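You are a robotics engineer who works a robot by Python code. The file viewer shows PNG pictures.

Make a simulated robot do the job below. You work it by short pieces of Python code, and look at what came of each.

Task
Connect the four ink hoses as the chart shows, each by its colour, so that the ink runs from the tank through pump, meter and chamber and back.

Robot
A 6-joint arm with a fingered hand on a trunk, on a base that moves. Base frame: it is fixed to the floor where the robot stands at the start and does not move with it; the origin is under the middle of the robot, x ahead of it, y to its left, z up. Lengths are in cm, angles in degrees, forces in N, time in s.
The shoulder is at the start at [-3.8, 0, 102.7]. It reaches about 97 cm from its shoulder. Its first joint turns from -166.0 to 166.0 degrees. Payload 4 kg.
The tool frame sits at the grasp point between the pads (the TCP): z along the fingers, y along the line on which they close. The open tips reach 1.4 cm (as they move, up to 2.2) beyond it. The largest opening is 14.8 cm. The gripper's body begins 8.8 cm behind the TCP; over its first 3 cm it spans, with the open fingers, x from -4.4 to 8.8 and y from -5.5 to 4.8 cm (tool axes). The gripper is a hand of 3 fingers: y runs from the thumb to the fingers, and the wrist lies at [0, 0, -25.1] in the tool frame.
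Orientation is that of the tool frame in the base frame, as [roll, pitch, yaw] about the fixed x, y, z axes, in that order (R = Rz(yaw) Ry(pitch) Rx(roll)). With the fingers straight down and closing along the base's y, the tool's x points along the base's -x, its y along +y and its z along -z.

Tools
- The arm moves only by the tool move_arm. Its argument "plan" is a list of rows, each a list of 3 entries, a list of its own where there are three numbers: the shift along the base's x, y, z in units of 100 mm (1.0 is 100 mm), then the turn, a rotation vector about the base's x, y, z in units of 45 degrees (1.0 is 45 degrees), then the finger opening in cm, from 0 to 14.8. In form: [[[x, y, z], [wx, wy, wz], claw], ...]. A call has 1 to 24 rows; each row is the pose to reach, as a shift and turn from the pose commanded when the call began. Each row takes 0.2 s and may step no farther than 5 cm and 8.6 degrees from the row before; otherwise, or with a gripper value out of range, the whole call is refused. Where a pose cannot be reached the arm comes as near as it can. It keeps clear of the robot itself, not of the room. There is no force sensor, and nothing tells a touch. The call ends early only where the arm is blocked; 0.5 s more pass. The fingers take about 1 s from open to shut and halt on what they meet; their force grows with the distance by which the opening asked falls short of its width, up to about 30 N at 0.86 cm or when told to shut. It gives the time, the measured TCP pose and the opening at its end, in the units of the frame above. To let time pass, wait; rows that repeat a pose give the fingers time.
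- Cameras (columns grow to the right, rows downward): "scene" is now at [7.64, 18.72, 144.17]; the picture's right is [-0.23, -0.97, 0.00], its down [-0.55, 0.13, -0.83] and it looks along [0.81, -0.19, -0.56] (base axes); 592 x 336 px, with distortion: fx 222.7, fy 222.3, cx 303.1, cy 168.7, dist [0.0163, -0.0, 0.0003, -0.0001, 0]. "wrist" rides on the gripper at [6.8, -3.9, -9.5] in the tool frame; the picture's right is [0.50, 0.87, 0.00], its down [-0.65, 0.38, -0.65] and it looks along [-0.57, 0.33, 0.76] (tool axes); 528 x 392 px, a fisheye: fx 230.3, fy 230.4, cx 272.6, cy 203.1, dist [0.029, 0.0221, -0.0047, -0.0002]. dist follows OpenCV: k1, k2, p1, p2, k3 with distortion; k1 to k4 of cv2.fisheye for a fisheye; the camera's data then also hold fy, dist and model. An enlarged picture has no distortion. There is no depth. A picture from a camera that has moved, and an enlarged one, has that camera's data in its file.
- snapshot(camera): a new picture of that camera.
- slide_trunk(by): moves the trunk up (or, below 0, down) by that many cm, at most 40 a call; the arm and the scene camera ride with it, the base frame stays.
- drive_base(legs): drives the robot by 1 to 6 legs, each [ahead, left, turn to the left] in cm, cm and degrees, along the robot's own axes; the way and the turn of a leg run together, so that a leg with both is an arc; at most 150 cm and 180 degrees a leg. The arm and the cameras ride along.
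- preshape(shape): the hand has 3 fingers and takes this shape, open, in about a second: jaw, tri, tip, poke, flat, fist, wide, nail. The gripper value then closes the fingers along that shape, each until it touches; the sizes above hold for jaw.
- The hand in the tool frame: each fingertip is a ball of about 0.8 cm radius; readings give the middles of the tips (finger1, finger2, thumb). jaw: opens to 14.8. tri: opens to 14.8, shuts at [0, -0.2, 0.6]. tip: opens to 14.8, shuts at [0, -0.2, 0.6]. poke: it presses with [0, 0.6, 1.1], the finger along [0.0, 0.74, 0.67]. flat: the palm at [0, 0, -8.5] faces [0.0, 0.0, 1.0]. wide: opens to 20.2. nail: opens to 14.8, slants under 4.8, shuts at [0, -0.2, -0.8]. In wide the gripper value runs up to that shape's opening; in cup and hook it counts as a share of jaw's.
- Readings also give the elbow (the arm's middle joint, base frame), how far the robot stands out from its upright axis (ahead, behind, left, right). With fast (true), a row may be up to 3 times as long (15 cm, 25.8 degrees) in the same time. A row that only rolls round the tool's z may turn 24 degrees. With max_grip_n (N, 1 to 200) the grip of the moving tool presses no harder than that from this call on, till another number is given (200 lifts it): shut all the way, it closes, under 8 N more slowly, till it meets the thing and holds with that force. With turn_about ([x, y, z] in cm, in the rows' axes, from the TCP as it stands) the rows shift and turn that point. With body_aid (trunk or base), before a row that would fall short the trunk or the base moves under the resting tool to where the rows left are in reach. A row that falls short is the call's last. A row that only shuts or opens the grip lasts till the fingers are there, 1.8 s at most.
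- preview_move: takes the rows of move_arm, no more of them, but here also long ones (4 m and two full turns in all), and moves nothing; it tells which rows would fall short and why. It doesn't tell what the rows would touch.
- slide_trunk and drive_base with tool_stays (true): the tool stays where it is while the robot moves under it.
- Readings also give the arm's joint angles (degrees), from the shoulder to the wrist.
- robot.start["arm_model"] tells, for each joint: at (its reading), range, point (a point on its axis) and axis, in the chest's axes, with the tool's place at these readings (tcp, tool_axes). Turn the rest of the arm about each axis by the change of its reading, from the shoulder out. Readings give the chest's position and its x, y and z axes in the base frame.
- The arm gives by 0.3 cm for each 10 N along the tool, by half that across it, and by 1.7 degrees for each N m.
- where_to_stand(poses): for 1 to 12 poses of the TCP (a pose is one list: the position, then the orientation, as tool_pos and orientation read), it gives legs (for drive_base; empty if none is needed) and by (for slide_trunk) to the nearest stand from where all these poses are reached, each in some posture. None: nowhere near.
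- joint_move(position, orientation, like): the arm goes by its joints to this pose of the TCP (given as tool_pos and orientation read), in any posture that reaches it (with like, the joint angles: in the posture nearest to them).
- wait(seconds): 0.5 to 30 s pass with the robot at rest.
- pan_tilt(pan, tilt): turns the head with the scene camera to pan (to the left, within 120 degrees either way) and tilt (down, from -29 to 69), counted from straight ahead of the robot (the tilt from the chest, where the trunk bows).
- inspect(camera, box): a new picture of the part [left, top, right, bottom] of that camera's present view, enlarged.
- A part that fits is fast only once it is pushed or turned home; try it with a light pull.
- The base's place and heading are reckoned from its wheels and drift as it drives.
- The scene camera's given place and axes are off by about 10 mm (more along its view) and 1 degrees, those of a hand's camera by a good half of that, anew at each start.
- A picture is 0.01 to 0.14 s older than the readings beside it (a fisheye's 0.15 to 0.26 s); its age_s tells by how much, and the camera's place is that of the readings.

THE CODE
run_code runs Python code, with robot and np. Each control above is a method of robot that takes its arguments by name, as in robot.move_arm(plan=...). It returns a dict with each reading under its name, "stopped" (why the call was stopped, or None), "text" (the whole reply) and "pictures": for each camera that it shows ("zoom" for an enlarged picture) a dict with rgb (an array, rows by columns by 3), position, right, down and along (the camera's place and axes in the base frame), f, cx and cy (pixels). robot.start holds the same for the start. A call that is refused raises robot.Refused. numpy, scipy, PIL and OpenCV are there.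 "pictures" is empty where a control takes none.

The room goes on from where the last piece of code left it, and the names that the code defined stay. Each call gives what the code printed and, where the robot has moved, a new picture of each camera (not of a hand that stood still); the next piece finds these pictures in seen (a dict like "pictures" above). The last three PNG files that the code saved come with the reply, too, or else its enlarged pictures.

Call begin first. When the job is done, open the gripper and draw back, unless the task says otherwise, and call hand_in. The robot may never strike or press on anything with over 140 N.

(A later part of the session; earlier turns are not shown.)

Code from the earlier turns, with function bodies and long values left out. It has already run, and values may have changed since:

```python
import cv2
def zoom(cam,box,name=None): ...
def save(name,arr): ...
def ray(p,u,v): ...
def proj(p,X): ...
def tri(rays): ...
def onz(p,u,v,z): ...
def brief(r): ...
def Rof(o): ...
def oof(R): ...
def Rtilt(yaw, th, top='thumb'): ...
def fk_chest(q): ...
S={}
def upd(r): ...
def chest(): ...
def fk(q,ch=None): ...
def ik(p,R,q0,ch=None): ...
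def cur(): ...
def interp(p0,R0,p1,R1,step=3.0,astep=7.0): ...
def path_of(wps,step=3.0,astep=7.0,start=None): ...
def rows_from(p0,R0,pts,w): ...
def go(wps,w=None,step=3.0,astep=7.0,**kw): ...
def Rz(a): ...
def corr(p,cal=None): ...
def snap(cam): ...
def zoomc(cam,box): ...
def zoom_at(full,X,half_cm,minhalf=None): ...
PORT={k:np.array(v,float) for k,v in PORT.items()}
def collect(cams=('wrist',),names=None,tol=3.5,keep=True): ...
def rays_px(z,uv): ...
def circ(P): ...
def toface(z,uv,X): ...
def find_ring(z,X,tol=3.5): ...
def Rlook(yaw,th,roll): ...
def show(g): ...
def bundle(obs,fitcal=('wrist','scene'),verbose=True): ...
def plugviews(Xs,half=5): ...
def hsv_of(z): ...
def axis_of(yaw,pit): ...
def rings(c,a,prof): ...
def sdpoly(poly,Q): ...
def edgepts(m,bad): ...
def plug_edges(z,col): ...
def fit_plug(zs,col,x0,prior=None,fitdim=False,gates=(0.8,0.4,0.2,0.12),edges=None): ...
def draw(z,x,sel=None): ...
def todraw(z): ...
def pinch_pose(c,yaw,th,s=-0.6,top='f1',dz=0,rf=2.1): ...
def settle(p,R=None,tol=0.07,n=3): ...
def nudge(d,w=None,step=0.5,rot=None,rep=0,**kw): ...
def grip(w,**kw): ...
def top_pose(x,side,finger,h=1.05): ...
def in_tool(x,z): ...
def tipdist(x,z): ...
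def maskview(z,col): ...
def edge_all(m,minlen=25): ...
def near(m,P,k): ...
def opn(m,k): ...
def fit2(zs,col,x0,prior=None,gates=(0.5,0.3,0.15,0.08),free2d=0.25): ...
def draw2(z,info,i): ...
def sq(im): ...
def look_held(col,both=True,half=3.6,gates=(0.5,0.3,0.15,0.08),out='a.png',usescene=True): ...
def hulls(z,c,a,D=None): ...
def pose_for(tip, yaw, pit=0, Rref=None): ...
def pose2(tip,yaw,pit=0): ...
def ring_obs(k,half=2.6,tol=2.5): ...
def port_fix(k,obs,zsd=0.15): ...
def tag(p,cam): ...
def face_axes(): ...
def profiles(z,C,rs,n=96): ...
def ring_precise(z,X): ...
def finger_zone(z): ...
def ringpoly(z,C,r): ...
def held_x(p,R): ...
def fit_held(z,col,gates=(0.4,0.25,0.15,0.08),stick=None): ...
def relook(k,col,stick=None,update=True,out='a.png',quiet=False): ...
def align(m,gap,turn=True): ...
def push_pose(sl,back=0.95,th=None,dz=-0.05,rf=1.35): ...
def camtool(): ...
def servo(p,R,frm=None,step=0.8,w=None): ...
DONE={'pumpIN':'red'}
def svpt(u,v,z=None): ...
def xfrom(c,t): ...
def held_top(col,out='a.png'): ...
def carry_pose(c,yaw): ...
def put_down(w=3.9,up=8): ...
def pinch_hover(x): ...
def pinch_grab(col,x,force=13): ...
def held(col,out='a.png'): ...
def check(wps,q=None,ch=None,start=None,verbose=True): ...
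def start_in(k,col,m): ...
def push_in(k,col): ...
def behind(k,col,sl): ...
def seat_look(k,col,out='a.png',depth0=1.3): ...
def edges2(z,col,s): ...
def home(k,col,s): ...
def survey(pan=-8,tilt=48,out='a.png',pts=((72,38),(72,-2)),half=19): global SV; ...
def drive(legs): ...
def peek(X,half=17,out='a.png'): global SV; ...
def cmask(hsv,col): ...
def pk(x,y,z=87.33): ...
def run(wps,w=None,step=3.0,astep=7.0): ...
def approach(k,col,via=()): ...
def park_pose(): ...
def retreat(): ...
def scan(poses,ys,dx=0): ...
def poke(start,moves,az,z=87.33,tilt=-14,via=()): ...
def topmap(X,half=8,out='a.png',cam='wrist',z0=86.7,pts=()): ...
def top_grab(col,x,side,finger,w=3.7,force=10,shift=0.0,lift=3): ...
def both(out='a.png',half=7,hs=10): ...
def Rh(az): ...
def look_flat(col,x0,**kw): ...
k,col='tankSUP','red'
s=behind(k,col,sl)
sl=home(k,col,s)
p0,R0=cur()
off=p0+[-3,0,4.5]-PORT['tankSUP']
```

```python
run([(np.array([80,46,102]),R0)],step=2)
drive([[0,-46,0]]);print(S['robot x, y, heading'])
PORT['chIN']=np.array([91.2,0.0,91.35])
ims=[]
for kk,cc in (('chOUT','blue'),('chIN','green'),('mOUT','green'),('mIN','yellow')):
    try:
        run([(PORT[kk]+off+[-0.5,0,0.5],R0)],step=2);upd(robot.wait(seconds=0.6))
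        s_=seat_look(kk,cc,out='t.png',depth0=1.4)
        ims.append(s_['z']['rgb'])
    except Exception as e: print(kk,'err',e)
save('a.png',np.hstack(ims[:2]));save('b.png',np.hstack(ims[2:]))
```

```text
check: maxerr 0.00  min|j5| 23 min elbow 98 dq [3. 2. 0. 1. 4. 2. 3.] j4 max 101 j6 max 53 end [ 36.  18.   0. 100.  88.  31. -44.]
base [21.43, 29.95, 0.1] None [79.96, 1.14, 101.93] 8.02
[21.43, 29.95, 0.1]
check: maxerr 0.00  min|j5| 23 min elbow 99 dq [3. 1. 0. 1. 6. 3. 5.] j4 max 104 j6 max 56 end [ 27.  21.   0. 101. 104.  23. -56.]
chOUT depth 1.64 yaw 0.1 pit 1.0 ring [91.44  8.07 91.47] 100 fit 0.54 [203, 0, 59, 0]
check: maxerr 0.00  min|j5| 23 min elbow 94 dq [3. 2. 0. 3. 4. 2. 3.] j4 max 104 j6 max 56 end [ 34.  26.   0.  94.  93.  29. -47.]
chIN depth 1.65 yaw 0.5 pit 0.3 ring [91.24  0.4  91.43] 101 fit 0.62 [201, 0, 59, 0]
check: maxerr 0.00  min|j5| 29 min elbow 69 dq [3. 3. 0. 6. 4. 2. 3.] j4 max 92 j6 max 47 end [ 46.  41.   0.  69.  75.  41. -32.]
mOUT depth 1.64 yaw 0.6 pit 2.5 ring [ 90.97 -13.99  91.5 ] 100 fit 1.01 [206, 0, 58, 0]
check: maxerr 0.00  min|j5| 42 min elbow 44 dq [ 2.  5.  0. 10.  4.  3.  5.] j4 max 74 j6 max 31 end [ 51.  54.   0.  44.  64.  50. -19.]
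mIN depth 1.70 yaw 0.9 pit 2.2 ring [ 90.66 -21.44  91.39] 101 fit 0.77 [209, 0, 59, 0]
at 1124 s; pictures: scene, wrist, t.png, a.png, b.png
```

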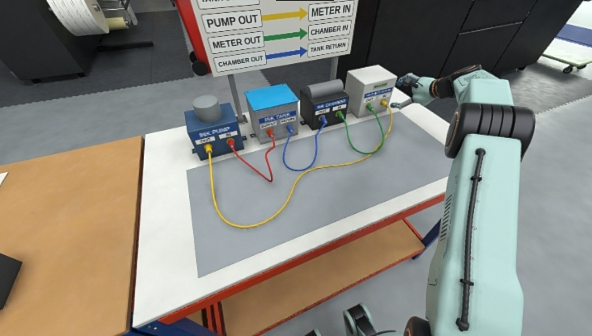

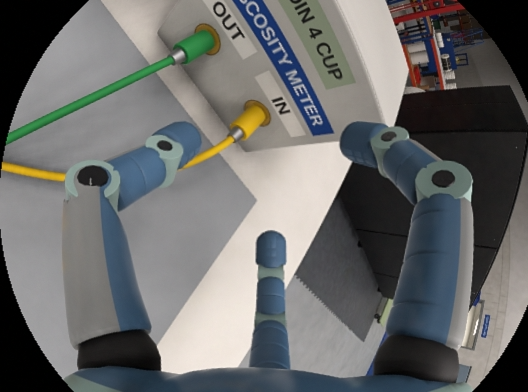

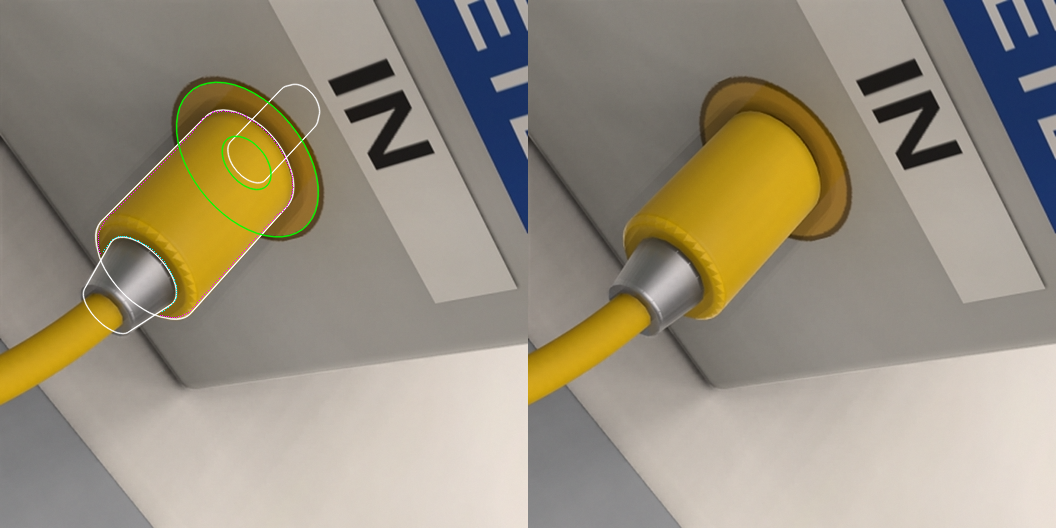

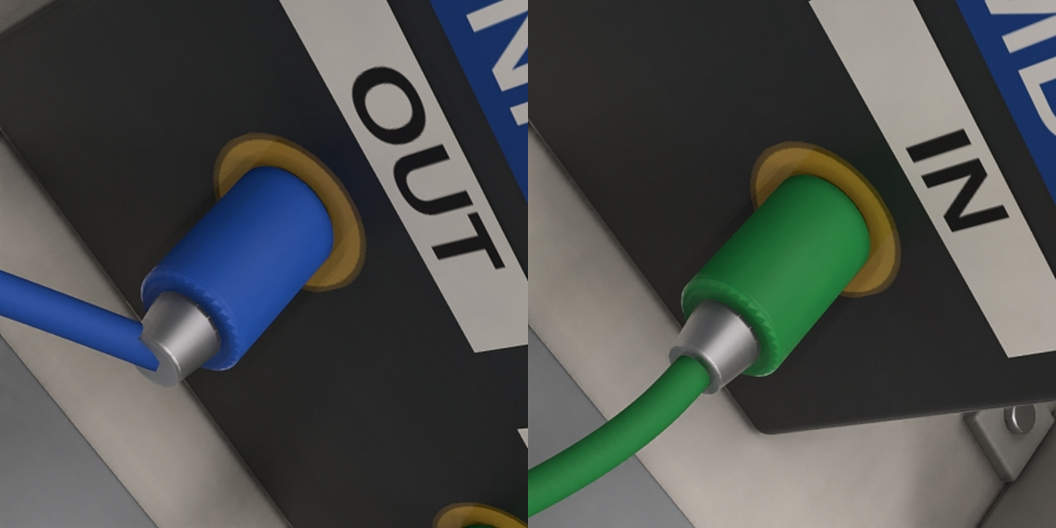

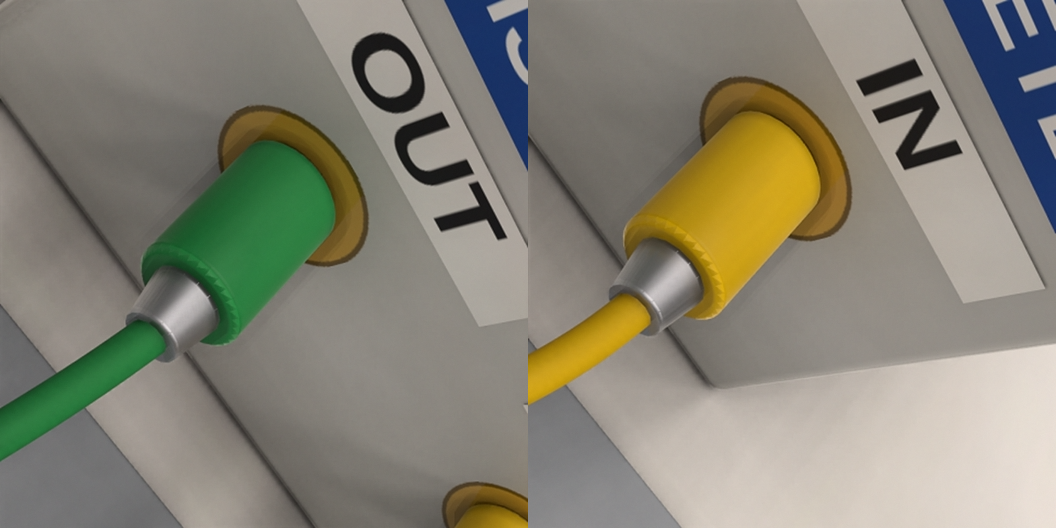

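```python
p0,R0=cur()
run([(np.array([74,-12,108]),Rtilt(-5,30,'f1')),(np.array([66,8,112]),Rtilt(10,0,'f1')),(np.array([70,16,108]),Rtilt(10,0,'f1'))],w=10);upd(robot.wait(seconds=0.7))
upd(robot.pan_tilt(pan=-10,tilt=42));upd(robot.wait(seconds=0.6))
fw=snap('wrist');zw=zoom_at(fw,[78,34,89],12)
if zw is not None: save('b.png',cv2.resize(zw['rgb'],None,fx=1.5,fy=1.5))
peek([80,36,88],half=13,out='a.png')
```

```text
check: maxerr 0.00  min|j5| 49 min elbow 46 dq [3. 5. 0. 6. 6. 4. 5.] j4 max 64 j6 max 33 end [17. 15.  0. 74.  3. 81. 33.]
at 1131 s; pictures: scene, wrist, a.png
```

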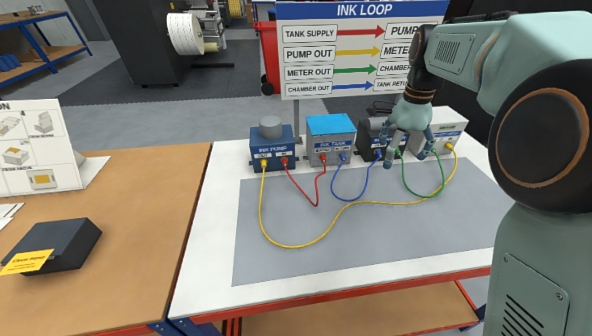

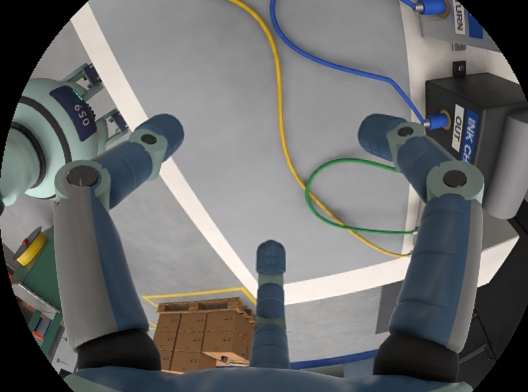

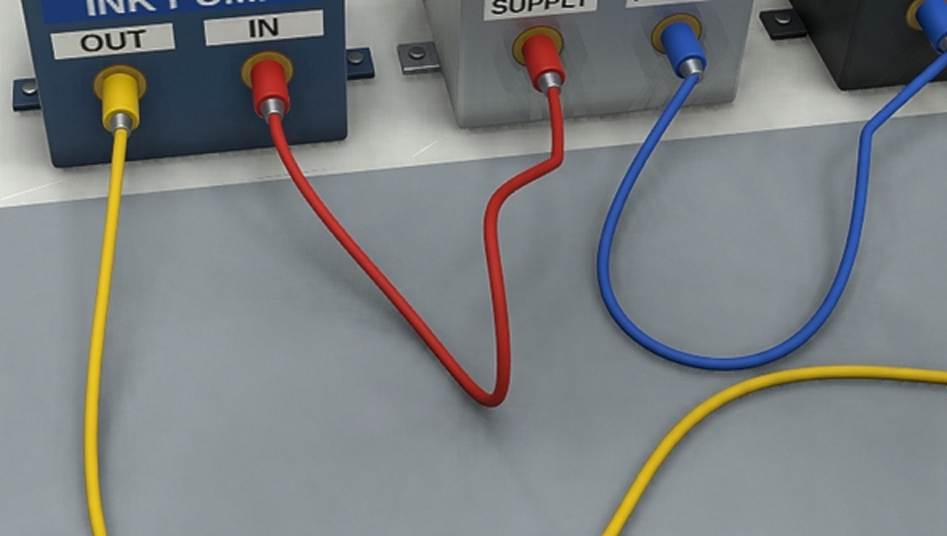

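```python
run([(np.array([66,14,106]),Rtilt(50,12,'f1')),(np.array([66,14,104]),Rtilt(75,30,'f1'))],w=12);upd(robot.wait(seconds=0.7))
fw=snap('wrist');zw=zoom_at(fw,[77,34,89],13)
if zw is not None: save('b.png',cv2.resize(zw['rgb'],None,fx=1.5,fy=1.5))
```

```text
check: maxerr 0.00  min|j5| 71 min elbow 74 dq [ 2.  2.  0.  3.  4.  3. 10.] j4 max 35 j6 max 59 end [ 35.  17.   0.  86.  35.  82. -59.]
at 1134 s; pictures: scene, wrist, b.png
```

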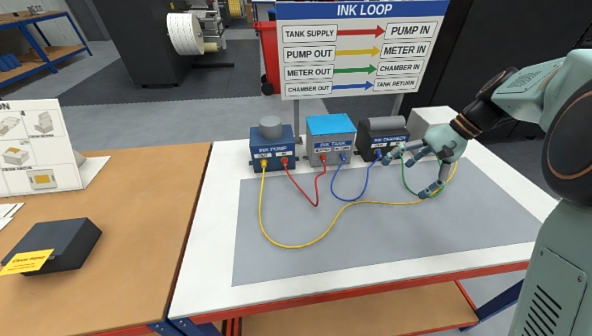

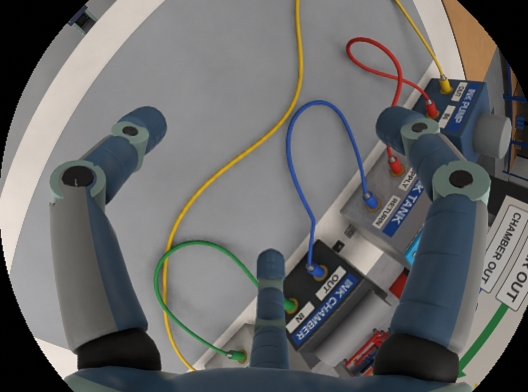

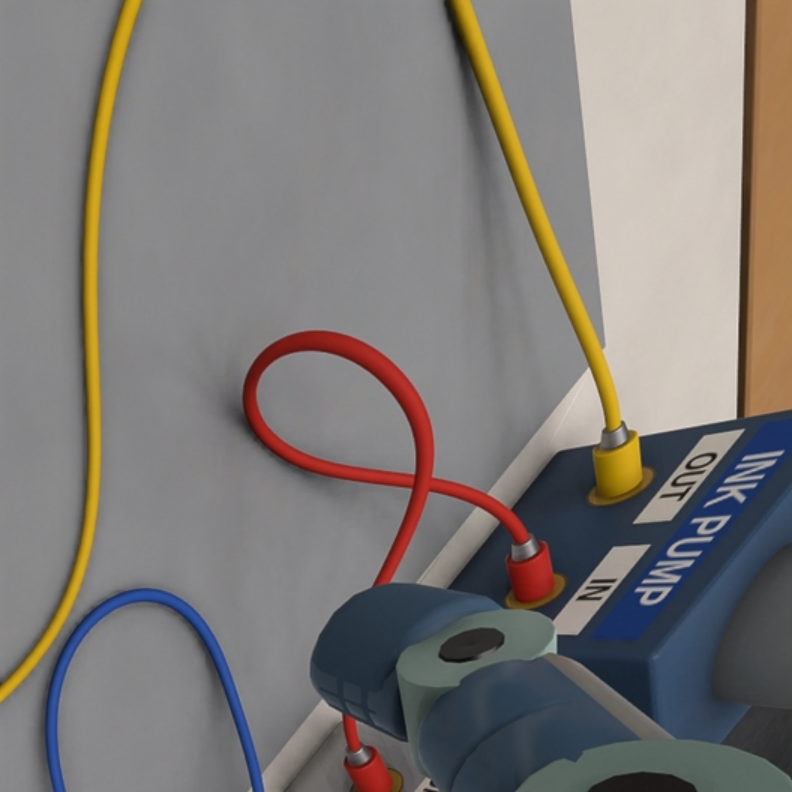

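```python
run([(np.array([63,8,112]),Rtilt(40,8,'f1')),(np.array([50,-4,118]),Rtilt(0,0,'f1'))],w=14.8)
upd(robot.wait(seconds=3));brief(S)
f=snap('scene')
z=zoom_at(f,[85,17,92],42);save('a.png',cv2.resize(z['rgb'],None,fx=1.9,fy=1.9,interpolation=cv2.INTER_CUBIC))
r=robot.inspect(camera='scene',box=[260,0,470,110]);save('b.png',r['pictures']['zoom']['rgb']);print(DONE)
```

```text
check: maxerr 0.00  min|j5| 79 min elbow 74 dq [3. 2. 0. 2. 4. 2. 8.] j4 max 34 j6 max 60 end [54.  7.  0. 74.  9. 92.  6.]
{'stopped': None, 'time_s': 1140.2, 'tool_pos': [49.93, -3.73, 118.16], 'orientation': [-179.8, -0.1, 29.8], 'width': 14.76, 'fingertips': [[7.06, 4.11, 0.59], [-7.09, 4.08, 0.61], [0.03, -8.24, 0.68]], 'joint angles': [54.5, 6.8, 0.0, 74.5, 8.8, 92.5, 6.5]}
{'pumpIN': 'red', 'mIN': 'yellow', 'pumpOUT': 'yellow', 'chIN': 'green', 'mOUT': 'green', 'tankRET': 'blue', 'chOUT': 'blue', 'tankSUP': 'red'}
at 1140 s; pictures: scene, wrist, a.png, b.png
```

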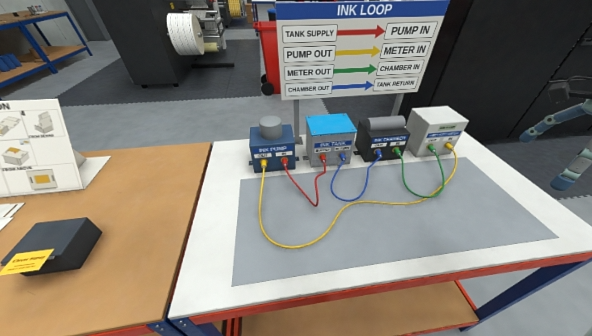

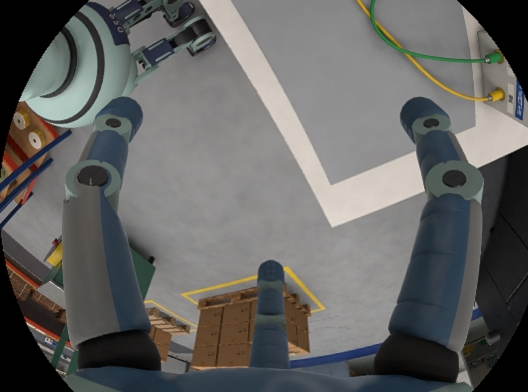

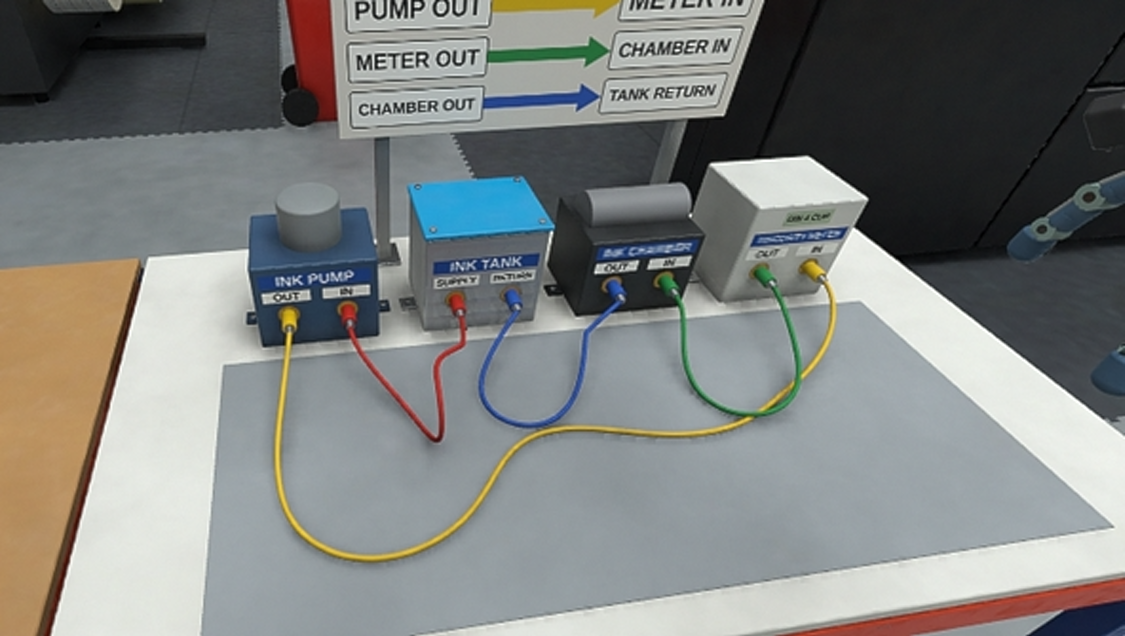

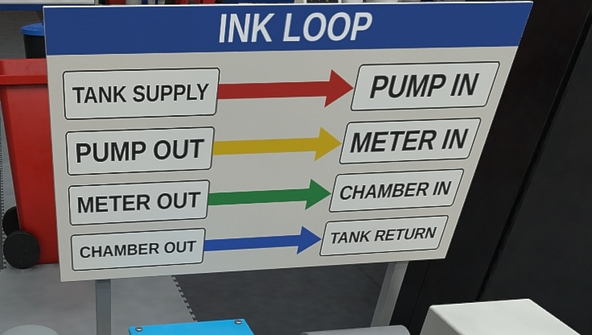

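Request:
hand_in()

```text
Handed in.
```

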